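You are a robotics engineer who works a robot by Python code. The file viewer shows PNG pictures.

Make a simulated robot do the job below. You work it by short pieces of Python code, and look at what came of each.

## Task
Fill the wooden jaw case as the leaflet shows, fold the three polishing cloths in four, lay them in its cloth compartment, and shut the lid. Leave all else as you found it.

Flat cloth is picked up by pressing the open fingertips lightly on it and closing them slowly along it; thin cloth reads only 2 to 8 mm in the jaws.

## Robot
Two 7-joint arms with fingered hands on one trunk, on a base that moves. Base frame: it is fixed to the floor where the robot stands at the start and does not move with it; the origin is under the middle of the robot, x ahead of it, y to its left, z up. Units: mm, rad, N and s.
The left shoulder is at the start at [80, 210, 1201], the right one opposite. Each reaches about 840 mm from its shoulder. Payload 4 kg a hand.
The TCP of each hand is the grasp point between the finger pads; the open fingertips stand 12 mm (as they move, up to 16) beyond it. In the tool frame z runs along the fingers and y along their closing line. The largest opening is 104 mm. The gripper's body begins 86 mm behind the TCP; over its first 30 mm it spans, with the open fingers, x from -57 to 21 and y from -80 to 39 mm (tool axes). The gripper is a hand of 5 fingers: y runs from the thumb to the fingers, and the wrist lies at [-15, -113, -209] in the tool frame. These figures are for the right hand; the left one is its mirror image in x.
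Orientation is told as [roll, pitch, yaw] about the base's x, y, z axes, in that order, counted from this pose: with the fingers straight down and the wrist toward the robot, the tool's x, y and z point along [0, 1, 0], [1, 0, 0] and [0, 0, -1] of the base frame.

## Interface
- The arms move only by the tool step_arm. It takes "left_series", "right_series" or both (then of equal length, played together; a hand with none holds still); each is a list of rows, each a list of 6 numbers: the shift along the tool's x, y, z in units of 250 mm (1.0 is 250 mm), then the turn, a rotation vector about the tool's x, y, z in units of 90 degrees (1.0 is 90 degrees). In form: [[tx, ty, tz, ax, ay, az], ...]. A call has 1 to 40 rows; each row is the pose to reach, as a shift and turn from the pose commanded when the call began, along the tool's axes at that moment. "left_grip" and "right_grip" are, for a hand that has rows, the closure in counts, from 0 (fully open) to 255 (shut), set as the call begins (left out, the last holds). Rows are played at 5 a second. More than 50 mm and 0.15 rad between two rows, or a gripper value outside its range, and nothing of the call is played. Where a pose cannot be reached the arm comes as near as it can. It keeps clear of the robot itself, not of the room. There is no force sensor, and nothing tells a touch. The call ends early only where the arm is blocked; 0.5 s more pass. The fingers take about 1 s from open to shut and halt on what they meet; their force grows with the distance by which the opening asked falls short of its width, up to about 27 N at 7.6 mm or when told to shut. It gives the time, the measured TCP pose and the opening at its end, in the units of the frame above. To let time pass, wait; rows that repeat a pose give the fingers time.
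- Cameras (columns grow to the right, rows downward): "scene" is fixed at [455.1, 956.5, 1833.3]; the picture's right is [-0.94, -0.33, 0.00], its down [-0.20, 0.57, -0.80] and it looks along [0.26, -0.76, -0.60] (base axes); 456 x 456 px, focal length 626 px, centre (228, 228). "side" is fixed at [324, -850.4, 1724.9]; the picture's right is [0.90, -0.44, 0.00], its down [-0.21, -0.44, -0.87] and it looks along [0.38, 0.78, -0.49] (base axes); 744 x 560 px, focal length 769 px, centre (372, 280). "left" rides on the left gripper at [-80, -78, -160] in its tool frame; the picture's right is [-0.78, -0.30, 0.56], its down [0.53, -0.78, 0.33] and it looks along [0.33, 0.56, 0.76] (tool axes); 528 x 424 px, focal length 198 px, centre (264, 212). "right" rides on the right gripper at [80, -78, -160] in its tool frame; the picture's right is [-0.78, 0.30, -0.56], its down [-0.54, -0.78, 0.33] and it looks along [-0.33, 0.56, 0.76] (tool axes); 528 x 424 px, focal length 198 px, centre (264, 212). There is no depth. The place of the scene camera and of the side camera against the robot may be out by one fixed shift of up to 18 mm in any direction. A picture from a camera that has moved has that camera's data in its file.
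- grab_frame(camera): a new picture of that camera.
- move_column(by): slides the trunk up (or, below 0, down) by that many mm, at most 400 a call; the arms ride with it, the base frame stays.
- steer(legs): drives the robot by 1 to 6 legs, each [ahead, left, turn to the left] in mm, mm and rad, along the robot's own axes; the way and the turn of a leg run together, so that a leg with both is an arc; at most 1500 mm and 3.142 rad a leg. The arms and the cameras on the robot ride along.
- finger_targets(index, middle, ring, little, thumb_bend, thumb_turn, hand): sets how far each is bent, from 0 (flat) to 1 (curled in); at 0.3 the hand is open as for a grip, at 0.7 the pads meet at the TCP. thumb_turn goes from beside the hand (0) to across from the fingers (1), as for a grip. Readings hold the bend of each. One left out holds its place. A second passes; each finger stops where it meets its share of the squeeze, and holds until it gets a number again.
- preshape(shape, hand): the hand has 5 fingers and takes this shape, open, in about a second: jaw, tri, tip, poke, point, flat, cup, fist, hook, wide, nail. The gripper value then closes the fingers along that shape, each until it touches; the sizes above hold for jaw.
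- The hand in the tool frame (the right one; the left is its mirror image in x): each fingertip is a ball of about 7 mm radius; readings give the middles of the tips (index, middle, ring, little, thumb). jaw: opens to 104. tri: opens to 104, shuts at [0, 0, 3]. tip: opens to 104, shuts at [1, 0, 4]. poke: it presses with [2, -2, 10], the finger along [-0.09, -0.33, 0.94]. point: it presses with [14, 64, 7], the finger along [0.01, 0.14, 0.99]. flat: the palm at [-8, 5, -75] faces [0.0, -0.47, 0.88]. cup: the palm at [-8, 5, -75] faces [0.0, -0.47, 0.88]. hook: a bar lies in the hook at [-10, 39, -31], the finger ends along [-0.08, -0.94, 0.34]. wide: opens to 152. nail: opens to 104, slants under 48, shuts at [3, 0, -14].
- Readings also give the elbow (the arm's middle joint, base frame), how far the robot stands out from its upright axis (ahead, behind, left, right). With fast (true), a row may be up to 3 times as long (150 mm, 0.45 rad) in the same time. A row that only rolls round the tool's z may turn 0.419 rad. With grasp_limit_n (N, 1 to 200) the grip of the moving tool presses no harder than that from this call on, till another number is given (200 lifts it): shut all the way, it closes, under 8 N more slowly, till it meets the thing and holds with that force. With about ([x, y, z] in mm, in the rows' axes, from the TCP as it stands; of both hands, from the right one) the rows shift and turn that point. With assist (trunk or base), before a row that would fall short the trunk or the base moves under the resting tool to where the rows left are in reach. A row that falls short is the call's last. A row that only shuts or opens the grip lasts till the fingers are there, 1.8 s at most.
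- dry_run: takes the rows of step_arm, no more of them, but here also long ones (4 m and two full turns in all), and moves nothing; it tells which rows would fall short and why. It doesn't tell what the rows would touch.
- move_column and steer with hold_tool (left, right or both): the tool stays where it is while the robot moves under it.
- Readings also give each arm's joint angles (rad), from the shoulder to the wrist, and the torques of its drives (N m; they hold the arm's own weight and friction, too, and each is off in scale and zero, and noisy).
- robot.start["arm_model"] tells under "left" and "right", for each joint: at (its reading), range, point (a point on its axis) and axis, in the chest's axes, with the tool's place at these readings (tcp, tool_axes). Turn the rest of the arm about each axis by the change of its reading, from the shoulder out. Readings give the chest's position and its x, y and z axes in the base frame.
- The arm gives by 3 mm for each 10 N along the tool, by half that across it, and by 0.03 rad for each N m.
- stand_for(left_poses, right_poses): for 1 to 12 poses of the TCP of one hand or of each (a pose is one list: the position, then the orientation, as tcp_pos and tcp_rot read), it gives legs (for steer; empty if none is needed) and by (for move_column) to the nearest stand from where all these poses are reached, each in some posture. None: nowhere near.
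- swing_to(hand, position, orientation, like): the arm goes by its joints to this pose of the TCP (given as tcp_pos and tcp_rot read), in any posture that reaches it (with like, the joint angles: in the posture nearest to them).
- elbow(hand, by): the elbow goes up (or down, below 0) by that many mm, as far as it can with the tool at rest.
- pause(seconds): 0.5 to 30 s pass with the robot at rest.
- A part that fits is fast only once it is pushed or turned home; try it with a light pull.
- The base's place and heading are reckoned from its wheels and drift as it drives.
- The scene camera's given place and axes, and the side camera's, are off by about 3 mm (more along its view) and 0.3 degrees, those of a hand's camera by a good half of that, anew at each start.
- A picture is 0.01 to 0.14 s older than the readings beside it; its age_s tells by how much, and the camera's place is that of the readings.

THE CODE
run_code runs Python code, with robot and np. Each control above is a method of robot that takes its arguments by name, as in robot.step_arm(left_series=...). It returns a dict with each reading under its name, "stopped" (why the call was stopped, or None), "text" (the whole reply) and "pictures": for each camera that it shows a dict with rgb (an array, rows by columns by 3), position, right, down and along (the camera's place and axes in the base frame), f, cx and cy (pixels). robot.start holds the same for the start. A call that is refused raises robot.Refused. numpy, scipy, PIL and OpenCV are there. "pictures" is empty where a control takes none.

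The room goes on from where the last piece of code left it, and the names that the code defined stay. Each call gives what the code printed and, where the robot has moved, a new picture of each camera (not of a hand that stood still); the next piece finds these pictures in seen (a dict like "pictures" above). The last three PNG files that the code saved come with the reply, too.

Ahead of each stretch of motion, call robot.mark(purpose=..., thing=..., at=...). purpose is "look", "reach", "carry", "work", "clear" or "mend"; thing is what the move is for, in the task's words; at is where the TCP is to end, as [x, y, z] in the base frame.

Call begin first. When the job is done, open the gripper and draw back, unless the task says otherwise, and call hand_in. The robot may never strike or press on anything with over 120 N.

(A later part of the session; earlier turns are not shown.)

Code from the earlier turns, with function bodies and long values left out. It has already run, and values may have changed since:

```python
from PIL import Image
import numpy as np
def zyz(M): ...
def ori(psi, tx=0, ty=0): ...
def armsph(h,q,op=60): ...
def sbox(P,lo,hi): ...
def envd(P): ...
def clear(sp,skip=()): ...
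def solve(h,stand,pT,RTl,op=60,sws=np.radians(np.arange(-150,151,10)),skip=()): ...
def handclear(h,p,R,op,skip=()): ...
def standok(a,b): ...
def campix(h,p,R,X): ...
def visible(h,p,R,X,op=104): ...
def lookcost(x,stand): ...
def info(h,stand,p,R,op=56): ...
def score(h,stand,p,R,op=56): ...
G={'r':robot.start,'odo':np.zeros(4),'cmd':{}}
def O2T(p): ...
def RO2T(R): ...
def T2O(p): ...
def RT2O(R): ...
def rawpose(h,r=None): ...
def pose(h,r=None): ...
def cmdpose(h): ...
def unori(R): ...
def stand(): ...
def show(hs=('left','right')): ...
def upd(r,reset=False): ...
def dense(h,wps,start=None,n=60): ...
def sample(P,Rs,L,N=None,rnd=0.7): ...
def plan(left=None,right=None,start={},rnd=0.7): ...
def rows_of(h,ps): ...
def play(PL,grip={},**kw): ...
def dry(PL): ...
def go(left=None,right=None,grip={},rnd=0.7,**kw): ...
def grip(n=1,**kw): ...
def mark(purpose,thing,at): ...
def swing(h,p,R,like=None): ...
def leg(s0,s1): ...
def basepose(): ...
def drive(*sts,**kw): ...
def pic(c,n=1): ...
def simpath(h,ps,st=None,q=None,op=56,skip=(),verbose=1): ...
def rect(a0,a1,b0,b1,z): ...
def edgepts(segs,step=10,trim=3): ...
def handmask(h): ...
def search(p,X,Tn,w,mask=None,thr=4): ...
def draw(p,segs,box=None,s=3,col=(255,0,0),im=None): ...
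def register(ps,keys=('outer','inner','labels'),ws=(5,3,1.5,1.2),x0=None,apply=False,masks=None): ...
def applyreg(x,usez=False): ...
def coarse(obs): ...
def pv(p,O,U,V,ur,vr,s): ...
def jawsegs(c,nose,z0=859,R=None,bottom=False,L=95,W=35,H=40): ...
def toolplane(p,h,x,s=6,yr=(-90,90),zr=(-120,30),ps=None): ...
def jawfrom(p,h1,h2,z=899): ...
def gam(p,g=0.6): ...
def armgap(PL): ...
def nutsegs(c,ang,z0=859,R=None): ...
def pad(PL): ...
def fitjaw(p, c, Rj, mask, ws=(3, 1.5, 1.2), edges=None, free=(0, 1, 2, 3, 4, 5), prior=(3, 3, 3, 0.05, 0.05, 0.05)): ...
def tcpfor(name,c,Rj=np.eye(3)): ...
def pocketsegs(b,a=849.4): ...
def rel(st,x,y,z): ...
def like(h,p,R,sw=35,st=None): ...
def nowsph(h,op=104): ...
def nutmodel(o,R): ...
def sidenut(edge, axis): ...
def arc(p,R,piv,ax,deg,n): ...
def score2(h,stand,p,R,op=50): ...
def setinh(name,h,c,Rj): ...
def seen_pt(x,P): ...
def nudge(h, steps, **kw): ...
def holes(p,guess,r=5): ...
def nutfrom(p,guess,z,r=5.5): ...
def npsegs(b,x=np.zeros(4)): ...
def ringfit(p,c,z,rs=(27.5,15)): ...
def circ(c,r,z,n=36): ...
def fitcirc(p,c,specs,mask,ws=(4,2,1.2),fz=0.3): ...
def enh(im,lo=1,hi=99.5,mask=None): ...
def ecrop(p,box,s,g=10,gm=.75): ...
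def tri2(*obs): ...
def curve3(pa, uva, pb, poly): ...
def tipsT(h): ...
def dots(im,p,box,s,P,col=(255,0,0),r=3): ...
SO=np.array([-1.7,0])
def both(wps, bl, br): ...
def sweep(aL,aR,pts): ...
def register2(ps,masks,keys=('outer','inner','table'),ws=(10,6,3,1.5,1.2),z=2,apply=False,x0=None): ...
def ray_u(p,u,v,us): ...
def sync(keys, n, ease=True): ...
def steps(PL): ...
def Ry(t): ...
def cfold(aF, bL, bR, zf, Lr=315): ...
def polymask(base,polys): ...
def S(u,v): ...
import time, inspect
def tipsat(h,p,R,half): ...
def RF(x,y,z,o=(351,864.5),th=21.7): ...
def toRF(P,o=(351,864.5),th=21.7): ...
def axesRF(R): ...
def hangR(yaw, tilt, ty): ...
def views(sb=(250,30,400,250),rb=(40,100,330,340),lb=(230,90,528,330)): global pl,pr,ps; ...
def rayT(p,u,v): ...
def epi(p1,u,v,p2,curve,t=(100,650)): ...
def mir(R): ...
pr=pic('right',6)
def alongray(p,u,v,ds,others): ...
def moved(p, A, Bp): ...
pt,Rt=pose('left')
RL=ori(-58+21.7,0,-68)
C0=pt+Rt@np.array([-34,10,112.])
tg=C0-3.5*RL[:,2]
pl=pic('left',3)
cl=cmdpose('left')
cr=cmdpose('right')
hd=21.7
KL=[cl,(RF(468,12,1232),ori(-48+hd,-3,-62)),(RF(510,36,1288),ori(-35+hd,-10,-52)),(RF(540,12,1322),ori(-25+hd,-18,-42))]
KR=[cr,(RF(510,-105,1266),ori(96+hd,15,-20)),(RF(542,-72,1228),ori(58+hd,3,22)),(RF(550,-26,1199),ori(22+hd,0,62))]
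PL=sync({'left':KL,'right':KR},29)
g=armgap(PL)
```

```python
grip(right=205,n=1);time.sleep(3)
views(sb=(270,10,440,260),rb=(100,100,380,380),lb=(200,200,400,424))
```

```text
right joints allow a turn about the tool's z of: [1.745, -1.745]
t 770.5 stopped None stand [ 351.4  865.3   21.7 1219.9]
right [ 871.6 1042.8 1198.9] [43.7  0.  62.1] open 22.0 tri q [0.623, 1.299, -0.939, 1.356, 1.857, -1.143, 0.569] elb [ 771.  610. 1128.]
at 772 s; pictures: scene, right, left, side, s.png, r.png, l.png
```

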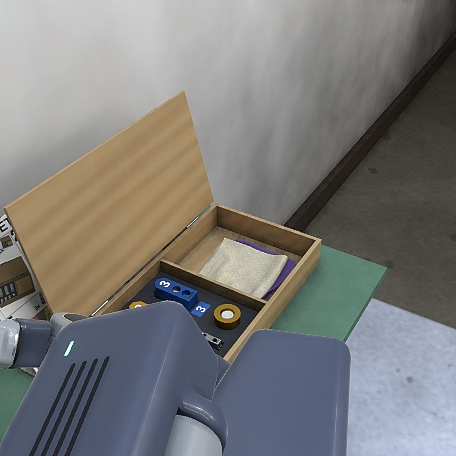

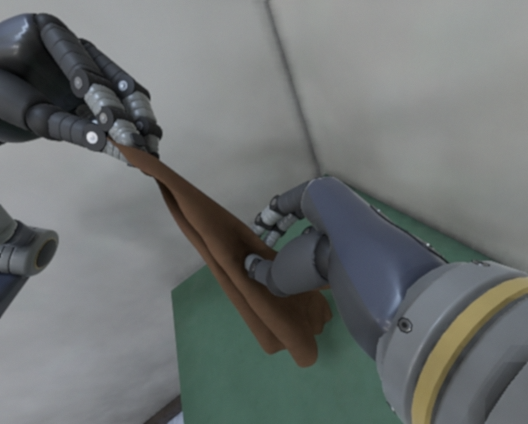

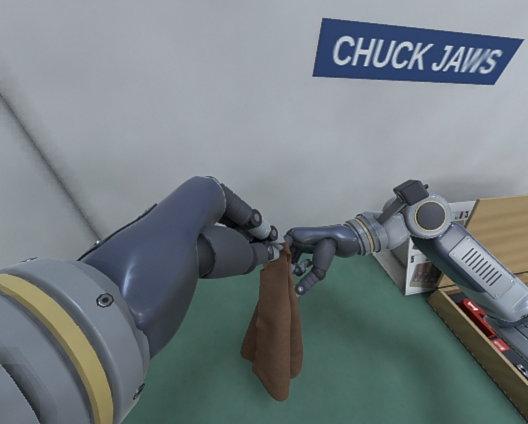

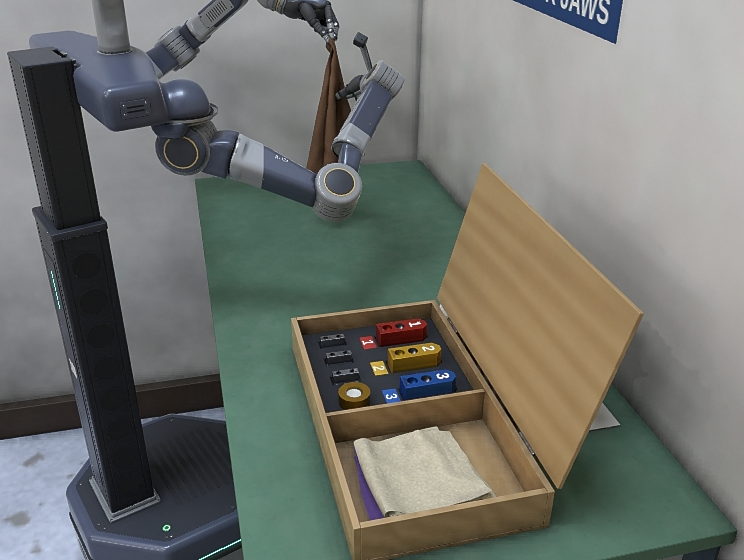

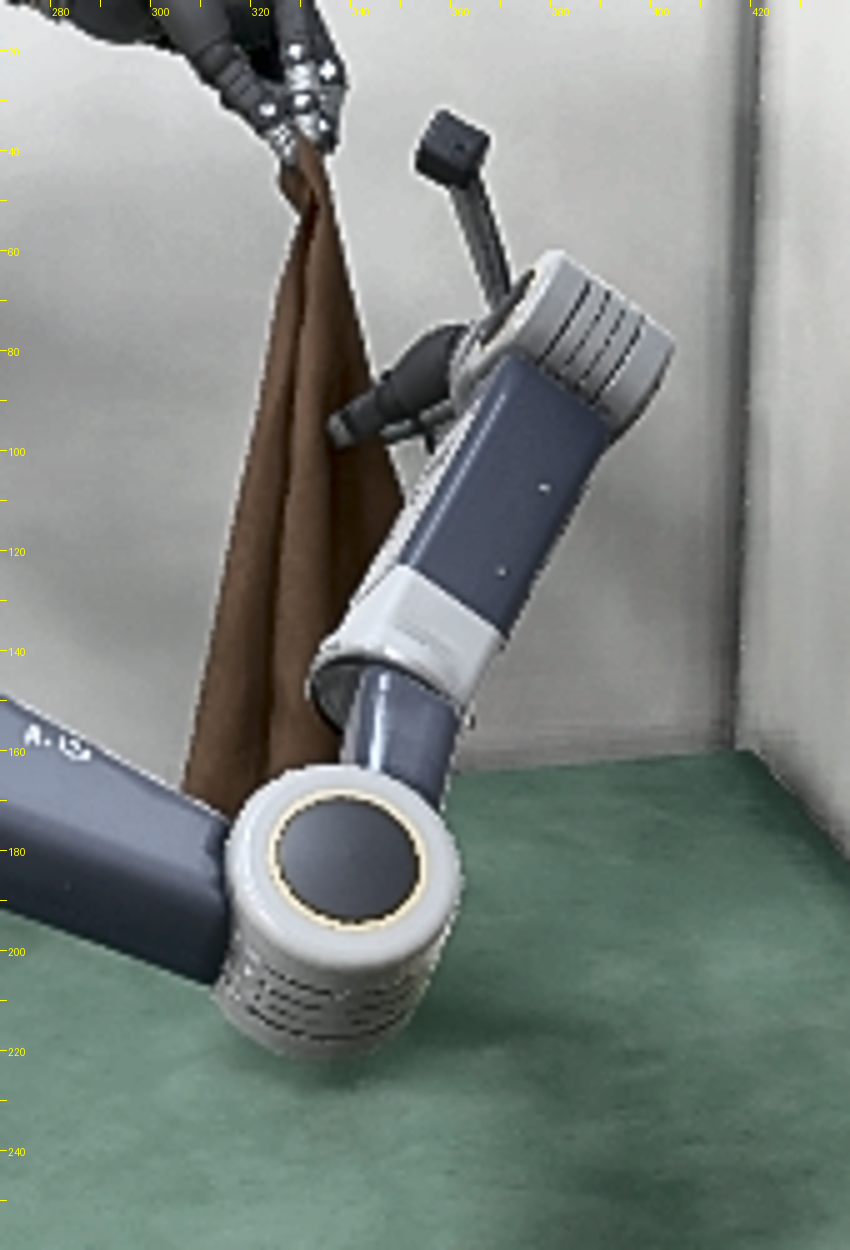

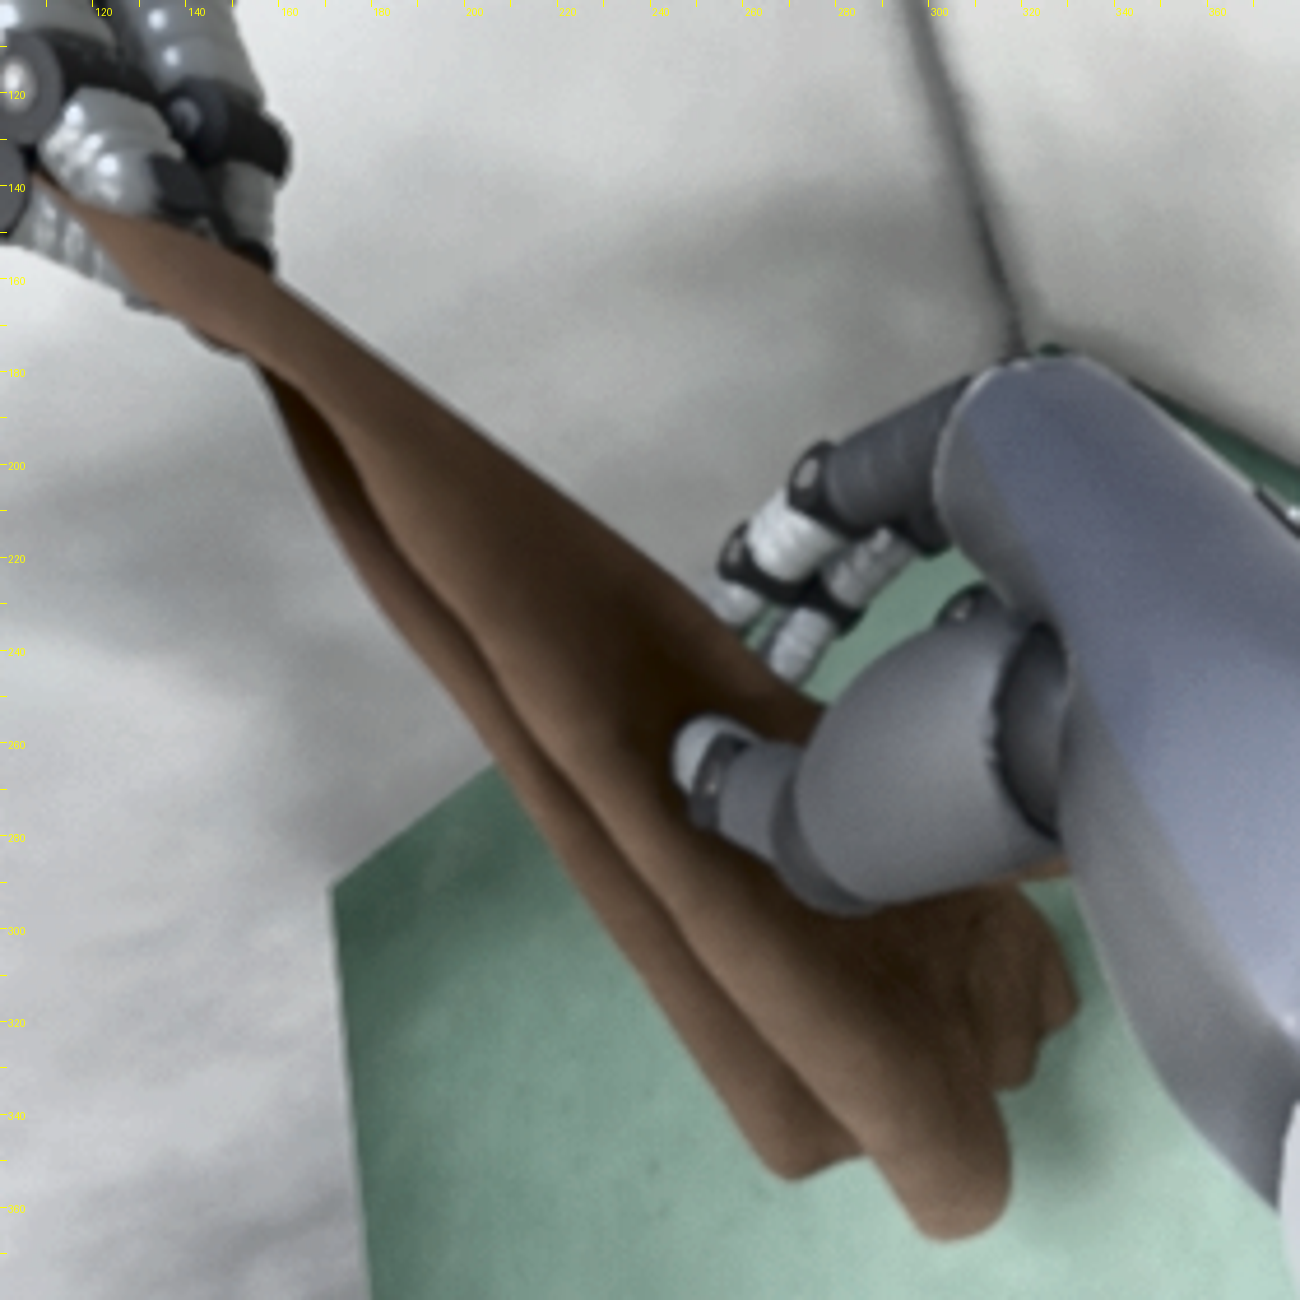

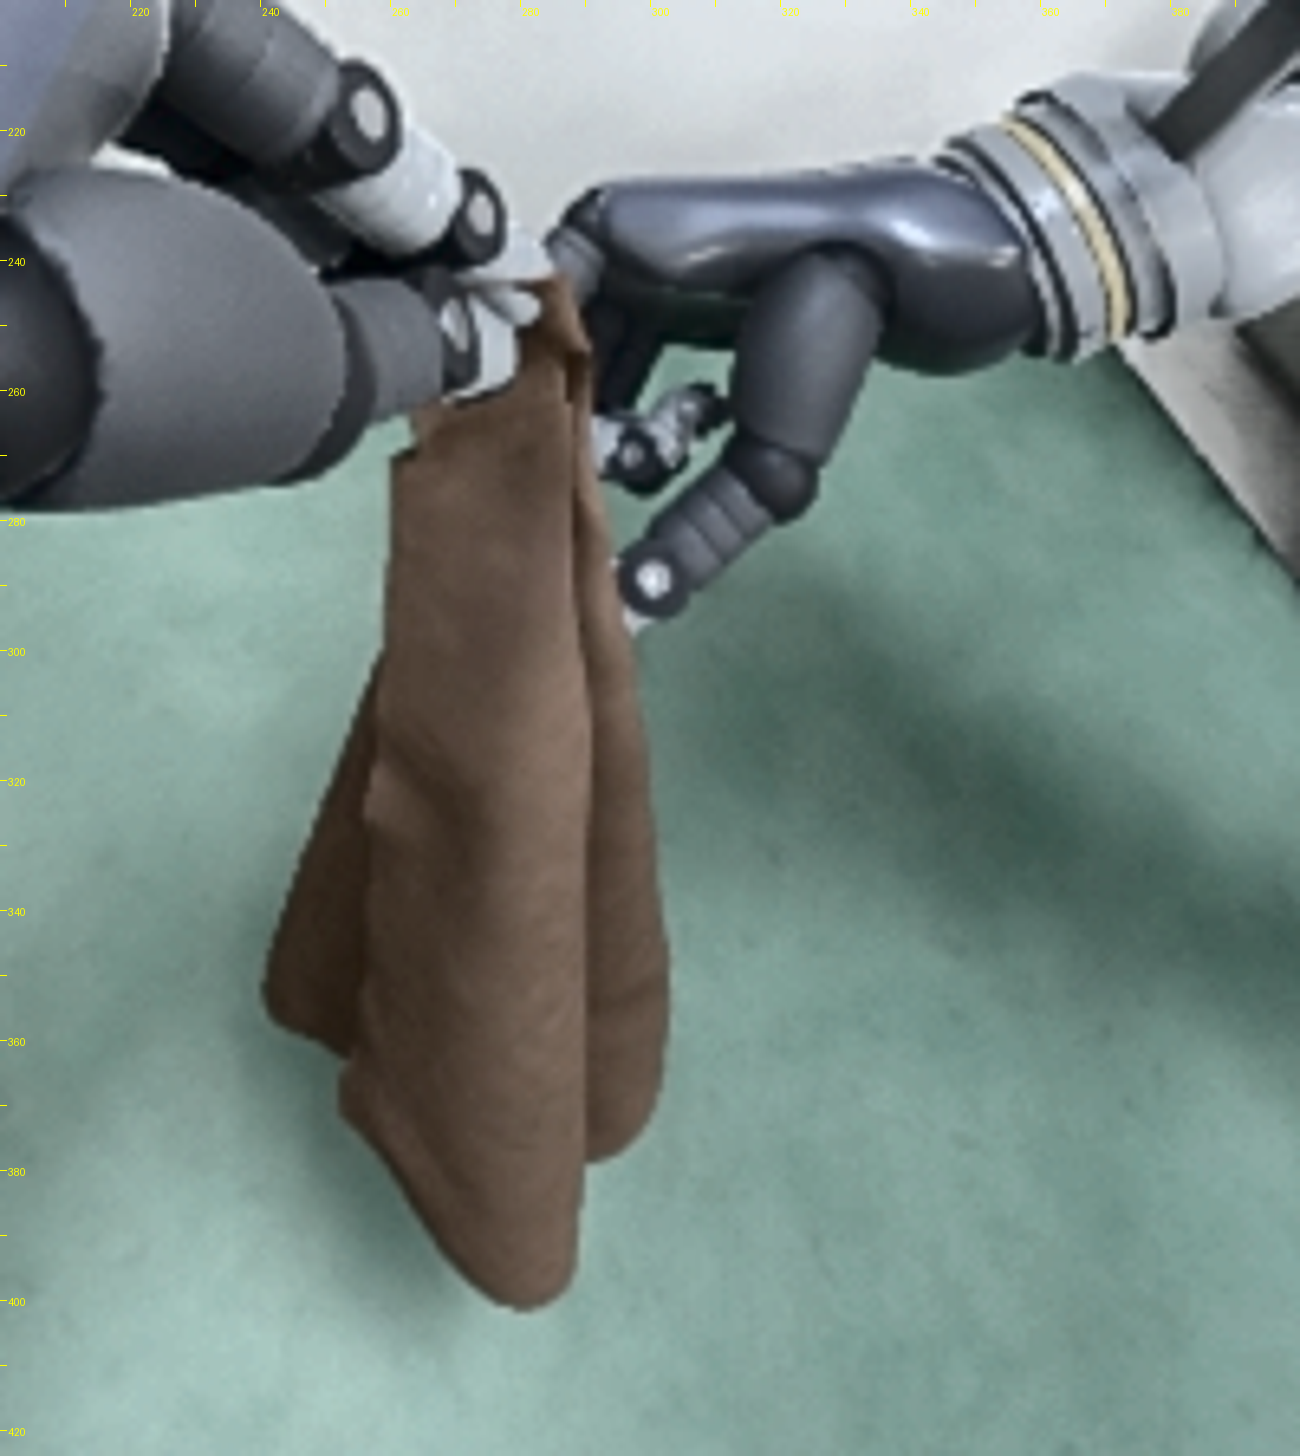

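```python
ps=pic('side',6);ecrop(ps,(315,30,385,175),8,5,.6).save('s.png')
Sc=np.array([(335.5,48),(341,70),(345,86),(351,110),(364,156)])+SO
pt,Rt=pose('right');Hl=pose('left')[0]
Q=[]
for u,v in [(165,165),(190,184),(215,203),(240,222),(262,241),(277,252)]:
    X,e,uv=epi(pr,u,v,ps,Sc,(80,420));Q.append(X)
    print((u,v),toRF(X),'tool',(Rt.T@(X-pt)).round(0),'err',e.round(1),'S',uv.round(0),'dist',np.linalg.norm(X-Hl).round(0))
X=tri2((pr,335,288),S(364.5,154));print(toRF(X),(Rt.T@(X-pt)).round(0),np.linalg.norm(X-Hl))
print(toRF(Hl),toRF(pt))
```

```text
(165, 165) [ 545.    4. 1304.] tool [107.   8. -22.] err 0.1 S [334.  48.] dist 22.0
(190, 184) [ 548.   -0. 1282.] tool [ 86.   9. -17.] err 0.1 S [336.  57.] dist 43.0
(215, 203) [ 552.   -6. 1258.] tool [ 61.  10. -11.] err 0.1 S [339.  68.] dist 69.0
(240, 222) [ 556.  -12. 1228.] tool [31. 12. -3.] err 0.0 S [342.  81.] dist 100.0
(262, 241) [ 558.  -22. 1198.] tool [ 0. 10.  1.] err 0.1 S [345.  93.] dist 131.0
(277, 252) [ 562.  -27. 1174.] tool [-24.  11.   7.] err 0.0 S [348. 103.] dist 156.0
[ 917.8 1032.5 1046.7] miss [0.5, 0.5]
[ 589.  -53. 1047.] [-153.   26.   37.] 288.33605064531145
[ 540.   11. 1323.] [ 550.  -27. 1199.]
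at 772 s; pictures: s.png
```

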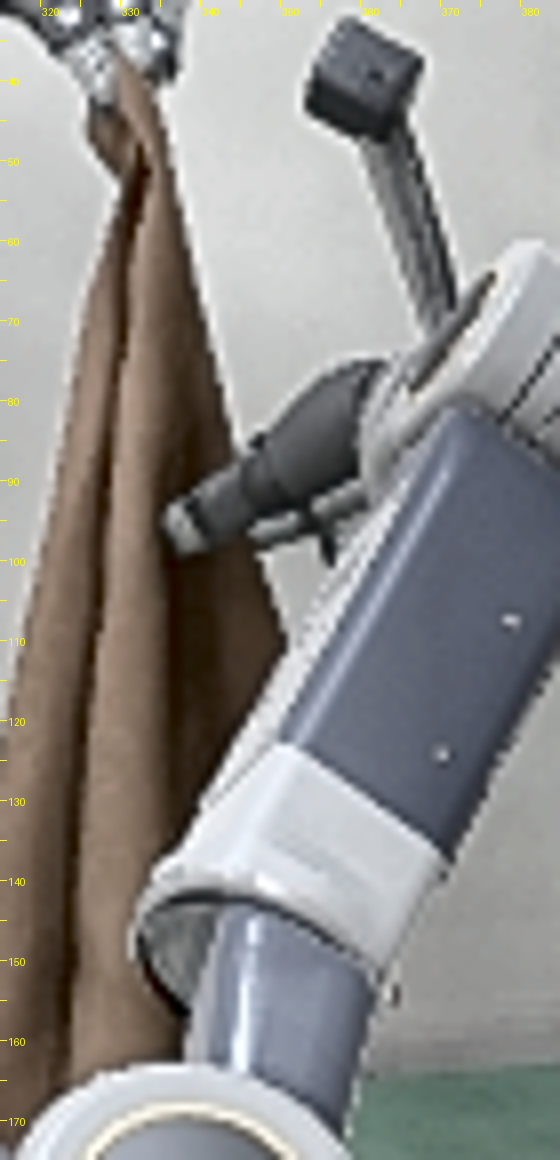

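```python
RR=ori(38+hd,0,62)
cr=cmdpose('right')
PL=sync({'right':[cr,(RF(582,-45,1085)+8*RR[:,2],RR)]},7);steps(PL);simpath('right',PL['right'],op=28)
mark('reach','second corner of the brown polishing cloth',tuple(RF(577,-38,1062)))
play(PL,{'right':185});show(('right',));time.sleep(2.5)
views(sb=(300,60,400,220),rb=(170,160,340,330),lb=(200,200,400,424))
```

```text
right max mm 21.6 max rad 0.05
right rows 7 clear (149.2, 'wall', 28, 6) margin (0.63, 6, 6) end sw 51 [ 0.44  1.21 -0.97  0.84  2.04 -1.38 -0.05]
right joints allow a turn about the tool's z of: [1.745, -0.698]
t 774.3 stopped None stand [ 351.7  865.5   21.7 1220.1]
right [ 900.8 1041.8 1081.1] [59.9 -0.1 62.1] open 28.6 tri q [0.429, 1.192, -0.911, 0.852, 1.986, -1.4, -0.04] elb [ 770.  669. 1097.]
at 775 s; pictures: scene, right, side, s.png, r.png, l.png
```

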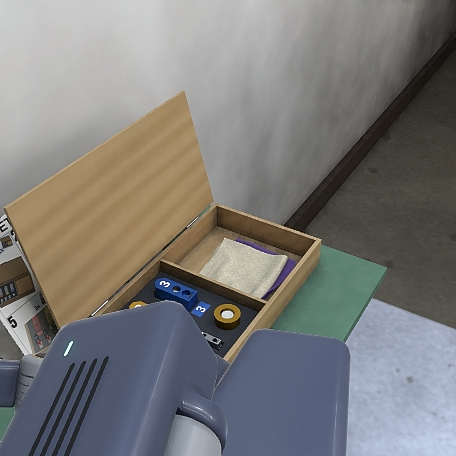

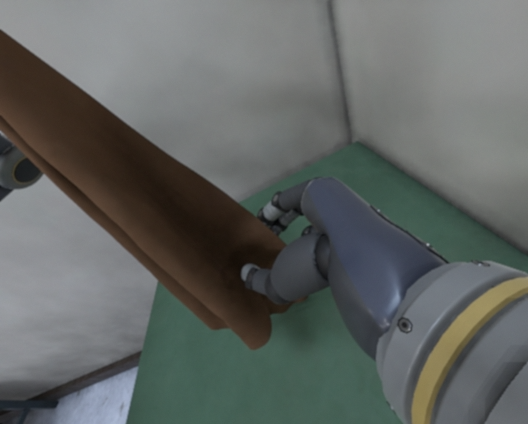

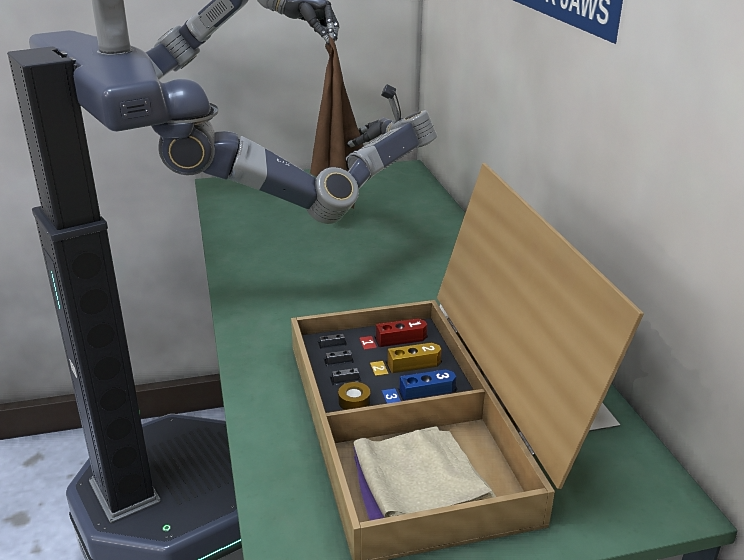

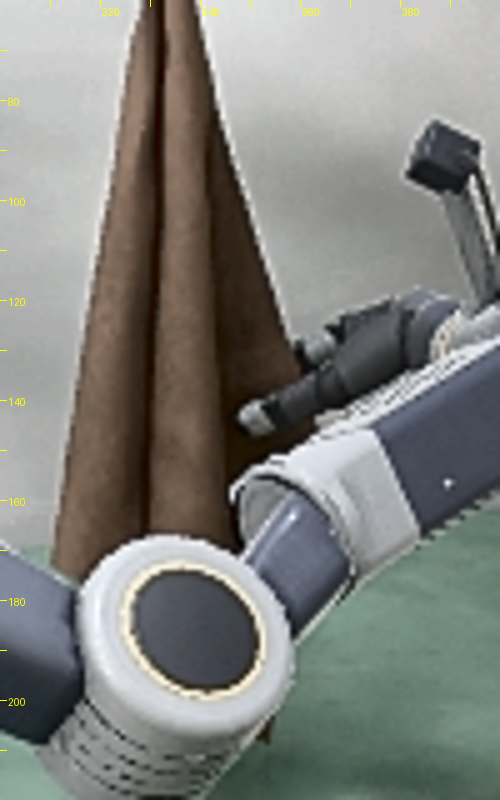

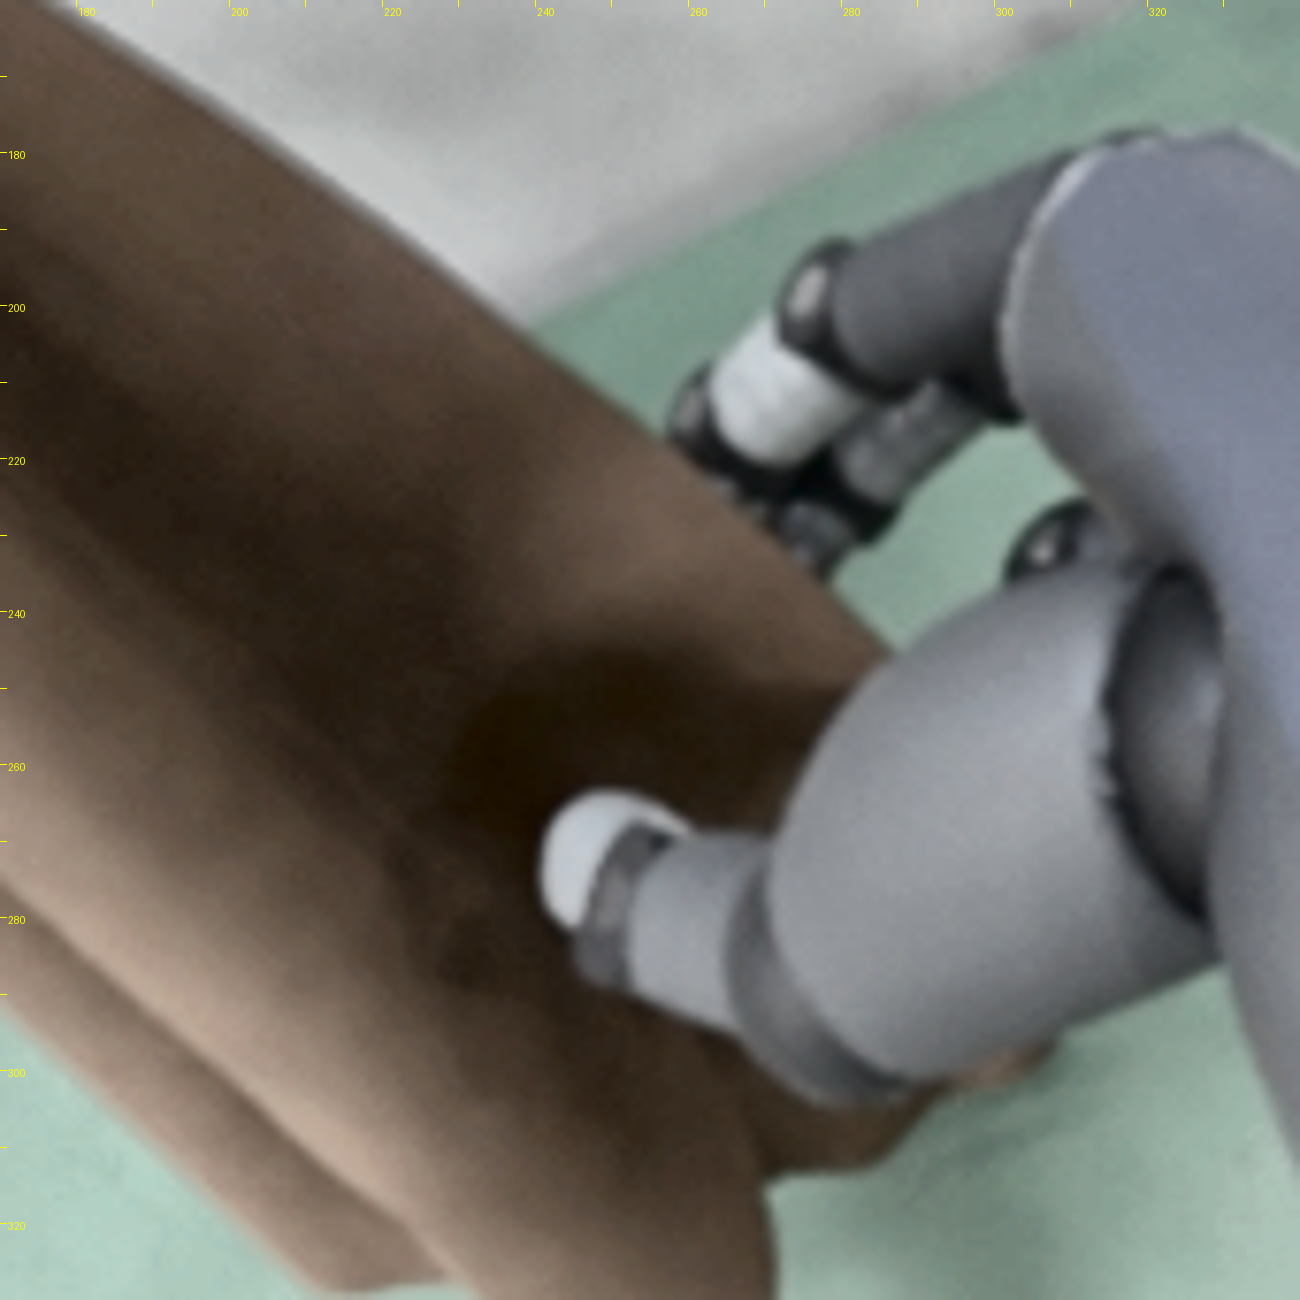

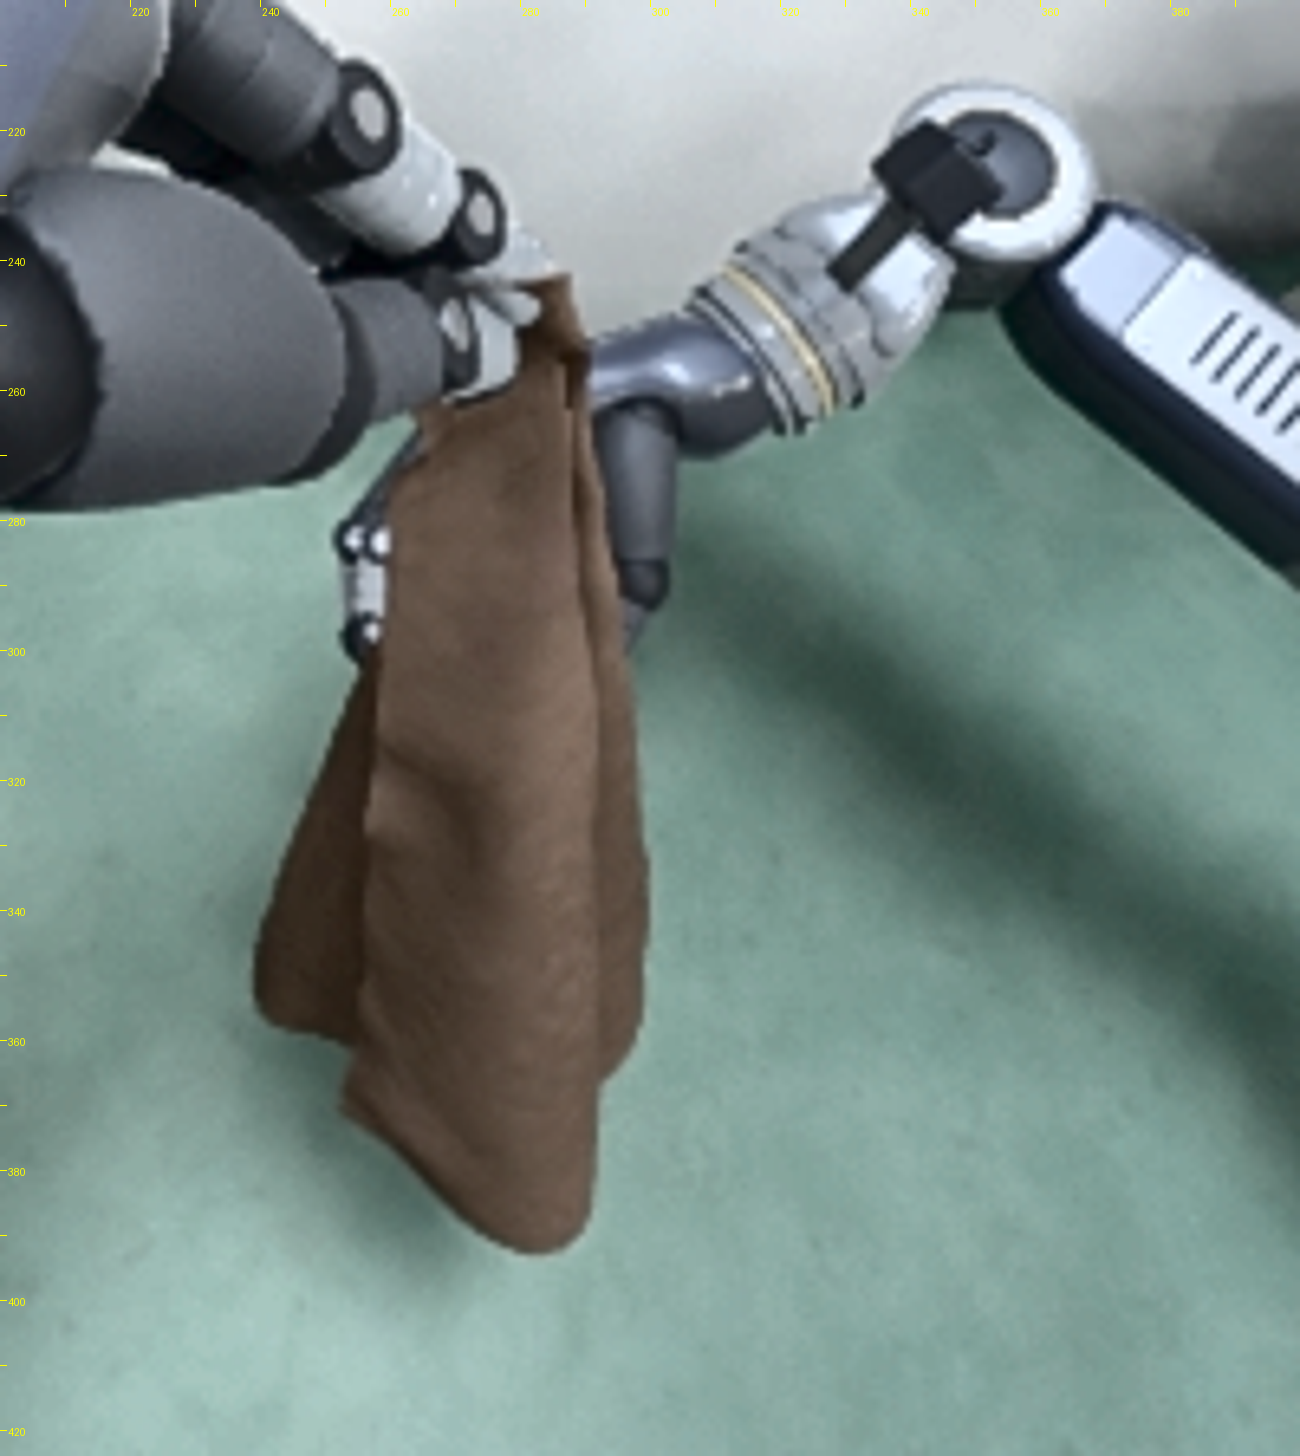

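```python
p,R=cmdpose('right');d=RF(.19,-.2,0)-RF(0,0,0)+[0,0,-.96]
play({'right':[(p+d*k,R) for k in (10,19,22)]});time.sleep(1.5)
pr=pic('right',3);ecrop(pr,(200,180,340,330),7).save('r0.png')
grip(right=255,n=2,grasp_limit_n=200);print(G['r']['right_fingertips']);time.sleep(1)
views(sb=(300,60,400,220),rb=(200,180,340,330),lb=(200,200,400,424))
print(np.linalg.norm(pose('left')[0]-pose('right')[0]))
ecrop(pr,(200,180,340,330),7).save('r.png');Image.open('r0.png').save('r0.png')
```

```text
right joints allow a turn about the tool's z of: [1.745, -0.698]
right joints allow a turn about the tool's z of: [1.745, -0.698]
t 778.3 stopped None stand [ 351.6  865.5   21.7 1220.1]
right [ 907.6 1037.5 1060.4] [59.9 -0.1 62.1] open 0.0 tri q [0.412, 1.173, -0.904, 0.782, 1.977, -1.412, -0.108] elb [ 772.  672. 1095.]
[[10.2, 3.6, 4.4], [-8.1, 5.2, 3.4], [-24.6, -6.0, -56.6], [-35.9, -8.5, -63.5], [-1.6, -3.6, 3.8]]
271.9362425275454
at 780 s; pictures: scene, right, side, l.png, r.png, r0.png
```

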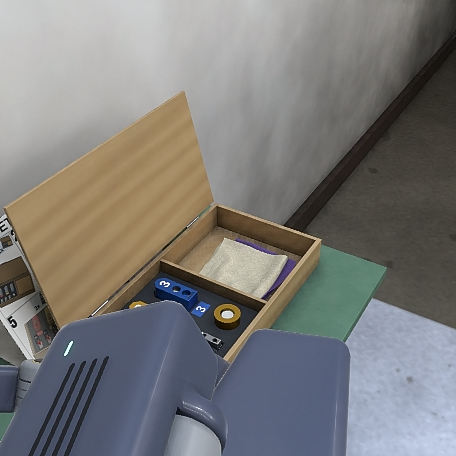

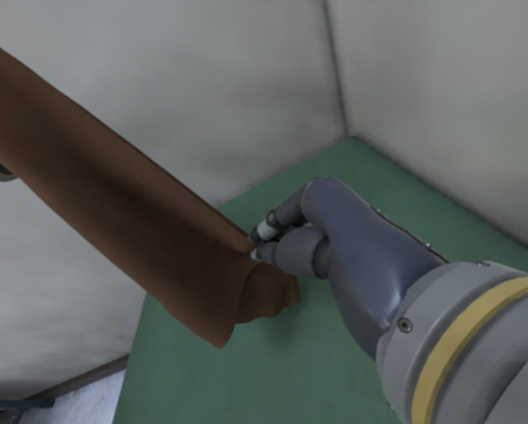

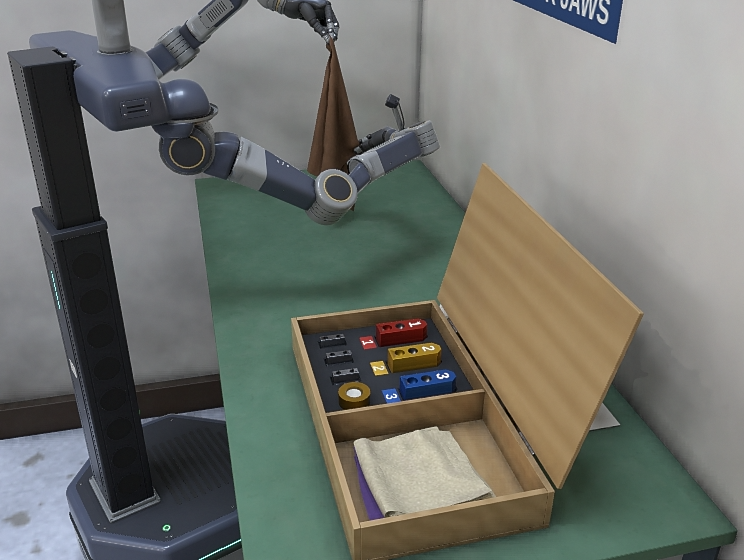

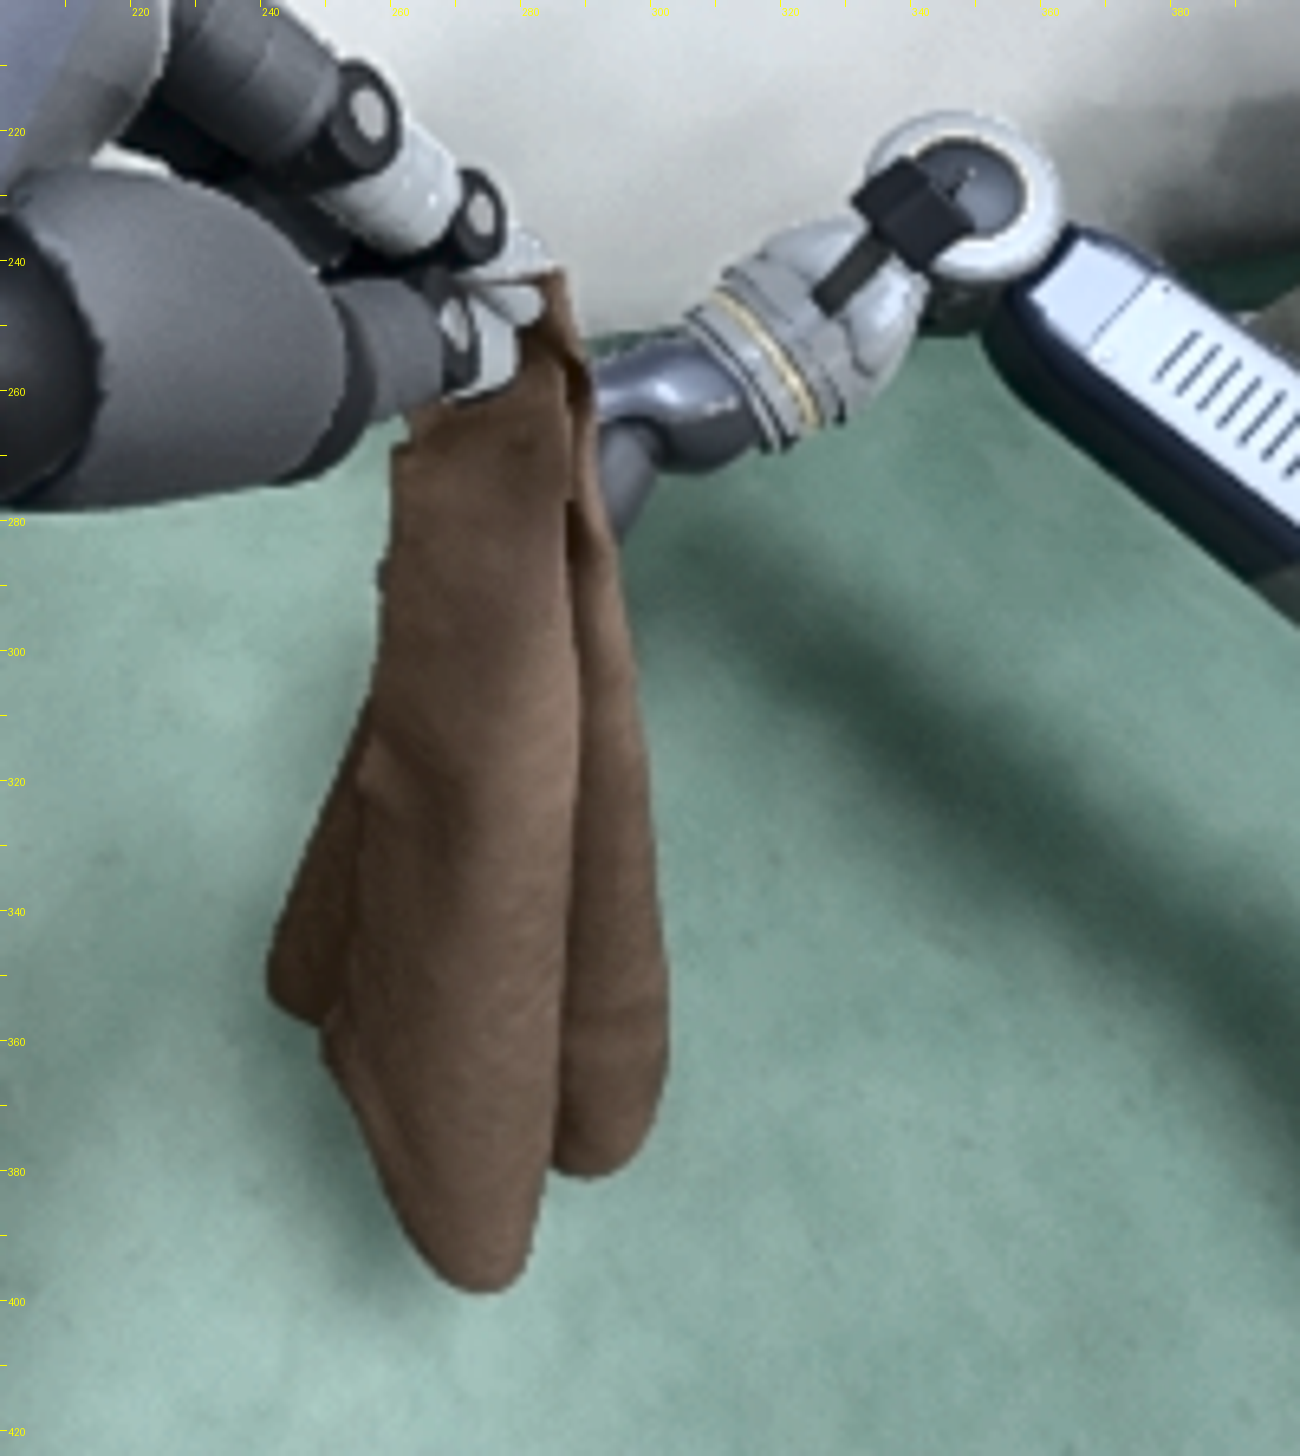

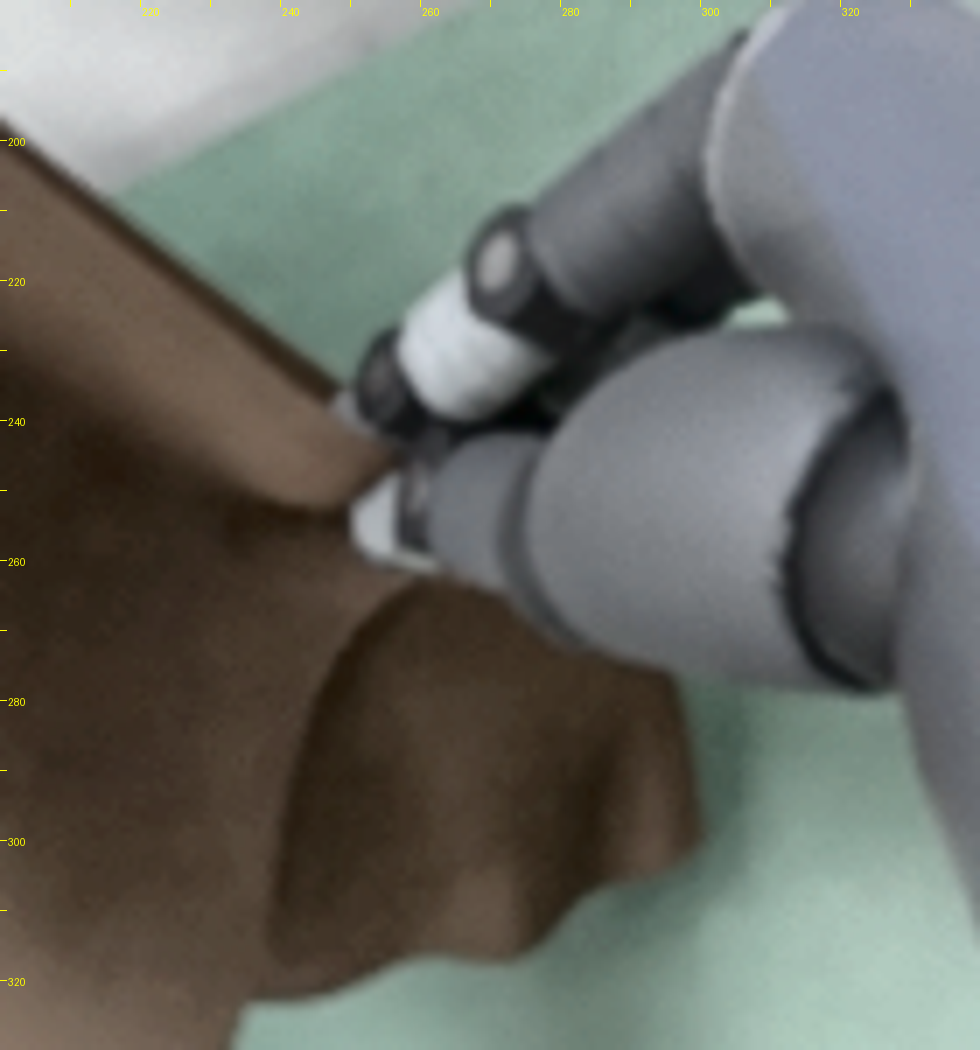

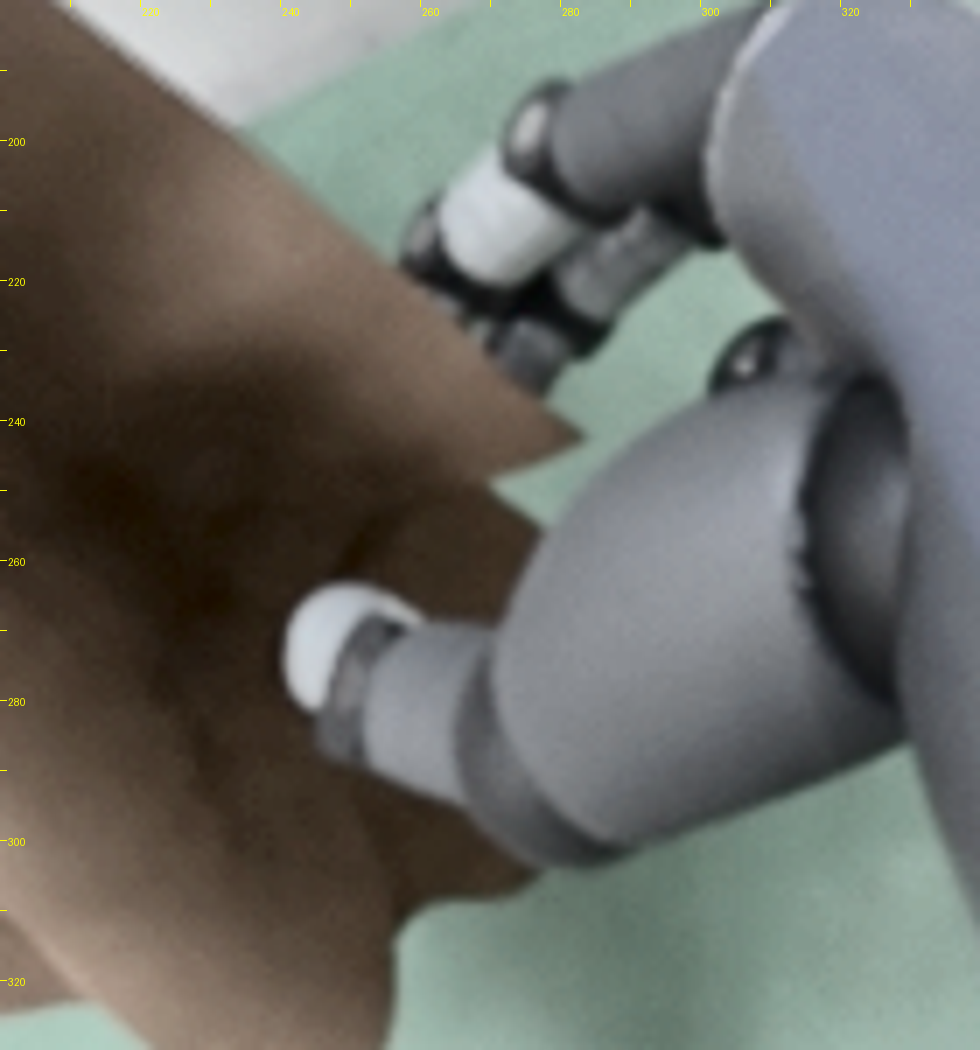

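```python
import time, linecache, inspect
show(['left','right'])
print(stand())
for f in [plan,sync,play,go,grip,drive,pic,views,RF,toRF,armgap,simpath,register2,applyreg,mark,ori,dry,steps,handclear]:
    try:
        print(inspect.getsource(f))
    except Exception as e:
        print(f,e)
```

```text
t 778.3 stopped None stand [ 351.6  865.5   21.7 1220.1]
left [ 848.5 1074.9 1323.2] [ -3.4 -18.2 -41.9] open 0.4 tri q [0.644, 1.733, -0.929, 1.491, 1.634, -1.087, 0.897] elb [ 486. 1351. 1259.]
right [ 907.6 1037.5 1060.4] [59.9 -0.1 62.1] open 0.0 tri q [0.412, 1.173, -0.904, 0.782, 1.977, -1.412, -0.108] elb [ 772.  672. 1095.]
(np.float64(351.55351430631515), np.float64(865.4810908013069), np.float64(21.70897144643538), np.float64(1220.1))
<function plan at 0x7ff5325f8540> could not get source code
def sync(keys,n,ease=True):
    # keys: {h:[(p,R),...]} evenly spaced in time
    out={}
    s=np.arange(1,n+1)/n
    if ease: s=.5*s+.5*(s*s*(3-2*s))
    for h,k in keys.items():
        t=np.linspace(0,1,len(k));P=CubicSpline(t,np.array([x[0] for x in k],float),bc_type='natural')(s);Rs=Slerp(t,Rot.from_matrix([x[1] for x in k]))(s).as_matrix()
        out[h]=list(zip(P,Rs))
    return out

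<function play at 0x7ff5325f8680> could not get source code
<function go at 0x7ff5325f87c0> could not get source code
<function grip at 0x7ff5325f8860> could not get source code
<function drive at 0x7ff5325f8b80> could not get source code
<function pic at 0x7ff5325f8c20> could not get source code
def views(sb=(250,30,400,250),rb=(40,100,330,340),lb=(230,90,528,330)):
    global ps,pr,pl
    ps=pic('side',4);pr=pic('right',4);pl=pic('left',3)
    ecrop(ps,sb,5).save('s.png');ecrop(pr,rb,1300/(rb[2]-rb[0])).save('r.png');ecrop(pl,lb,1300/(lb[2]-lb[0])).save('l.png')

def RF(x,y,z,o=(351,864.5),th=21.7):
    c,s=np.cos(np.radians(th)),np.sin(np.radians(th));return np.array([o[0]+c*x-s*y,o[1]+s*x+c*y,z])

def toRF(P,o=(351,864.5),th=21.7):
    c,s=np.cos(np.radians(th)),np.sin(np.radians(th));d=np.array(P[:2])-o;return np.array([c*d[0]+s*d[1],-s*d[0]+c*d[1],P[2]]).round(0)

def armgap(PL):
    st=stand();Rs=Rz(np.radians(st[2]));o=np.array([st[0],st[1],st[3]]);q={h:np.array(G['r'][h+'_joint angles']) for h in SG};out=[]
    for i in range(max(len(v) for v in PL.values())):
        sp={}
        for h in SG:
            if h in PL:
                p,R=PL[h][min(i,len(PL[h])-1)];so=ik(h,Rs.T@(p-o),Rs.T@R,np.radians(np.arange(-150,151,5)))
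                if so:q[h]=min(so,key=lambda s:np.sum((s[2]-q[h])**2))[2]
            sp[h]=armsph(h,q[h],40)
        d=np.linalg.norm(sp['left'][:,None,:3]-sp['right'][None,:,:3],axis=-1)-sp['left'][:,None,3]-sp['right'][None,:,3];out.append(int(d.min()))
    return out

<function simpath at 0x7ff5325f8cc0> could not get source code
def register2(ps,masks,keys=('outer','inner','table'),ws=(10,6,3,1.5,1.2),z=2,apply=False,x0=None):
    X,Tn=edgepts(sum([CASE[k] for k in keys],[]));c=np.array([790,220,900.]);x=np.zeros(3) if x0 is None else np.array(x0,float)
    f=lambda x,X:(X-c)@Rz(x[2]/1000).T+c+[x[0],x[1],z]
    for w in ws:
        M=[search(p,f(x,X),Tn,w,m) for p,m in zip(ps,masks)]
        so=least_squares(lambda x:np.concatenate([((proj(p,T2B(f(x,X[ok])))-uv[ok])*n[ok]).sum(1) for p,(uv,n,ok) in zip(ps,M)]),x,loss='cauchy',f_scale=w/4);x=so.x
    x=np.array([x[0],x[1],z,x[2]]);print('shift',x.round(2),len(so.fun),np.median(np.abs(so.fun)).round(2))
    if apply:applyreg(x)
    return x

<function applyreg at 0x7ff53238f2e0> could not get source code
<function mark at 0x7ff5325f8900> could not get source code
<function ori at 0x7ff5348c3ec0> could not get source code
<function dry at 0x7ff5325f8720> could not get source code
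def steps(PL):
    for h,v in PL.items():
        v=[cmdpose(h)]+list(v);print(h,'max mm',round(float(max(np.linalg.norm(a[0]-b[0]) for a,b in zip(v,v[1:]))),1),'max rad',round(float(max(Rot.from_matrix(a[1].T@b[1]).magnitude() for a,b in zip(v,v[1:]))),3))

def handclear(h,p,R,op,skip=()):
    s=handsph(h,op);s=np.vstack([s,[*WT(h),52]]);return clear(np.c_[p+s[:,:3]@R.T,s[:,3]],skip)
at 780 s; pictures: none, as the robot has not moved
```

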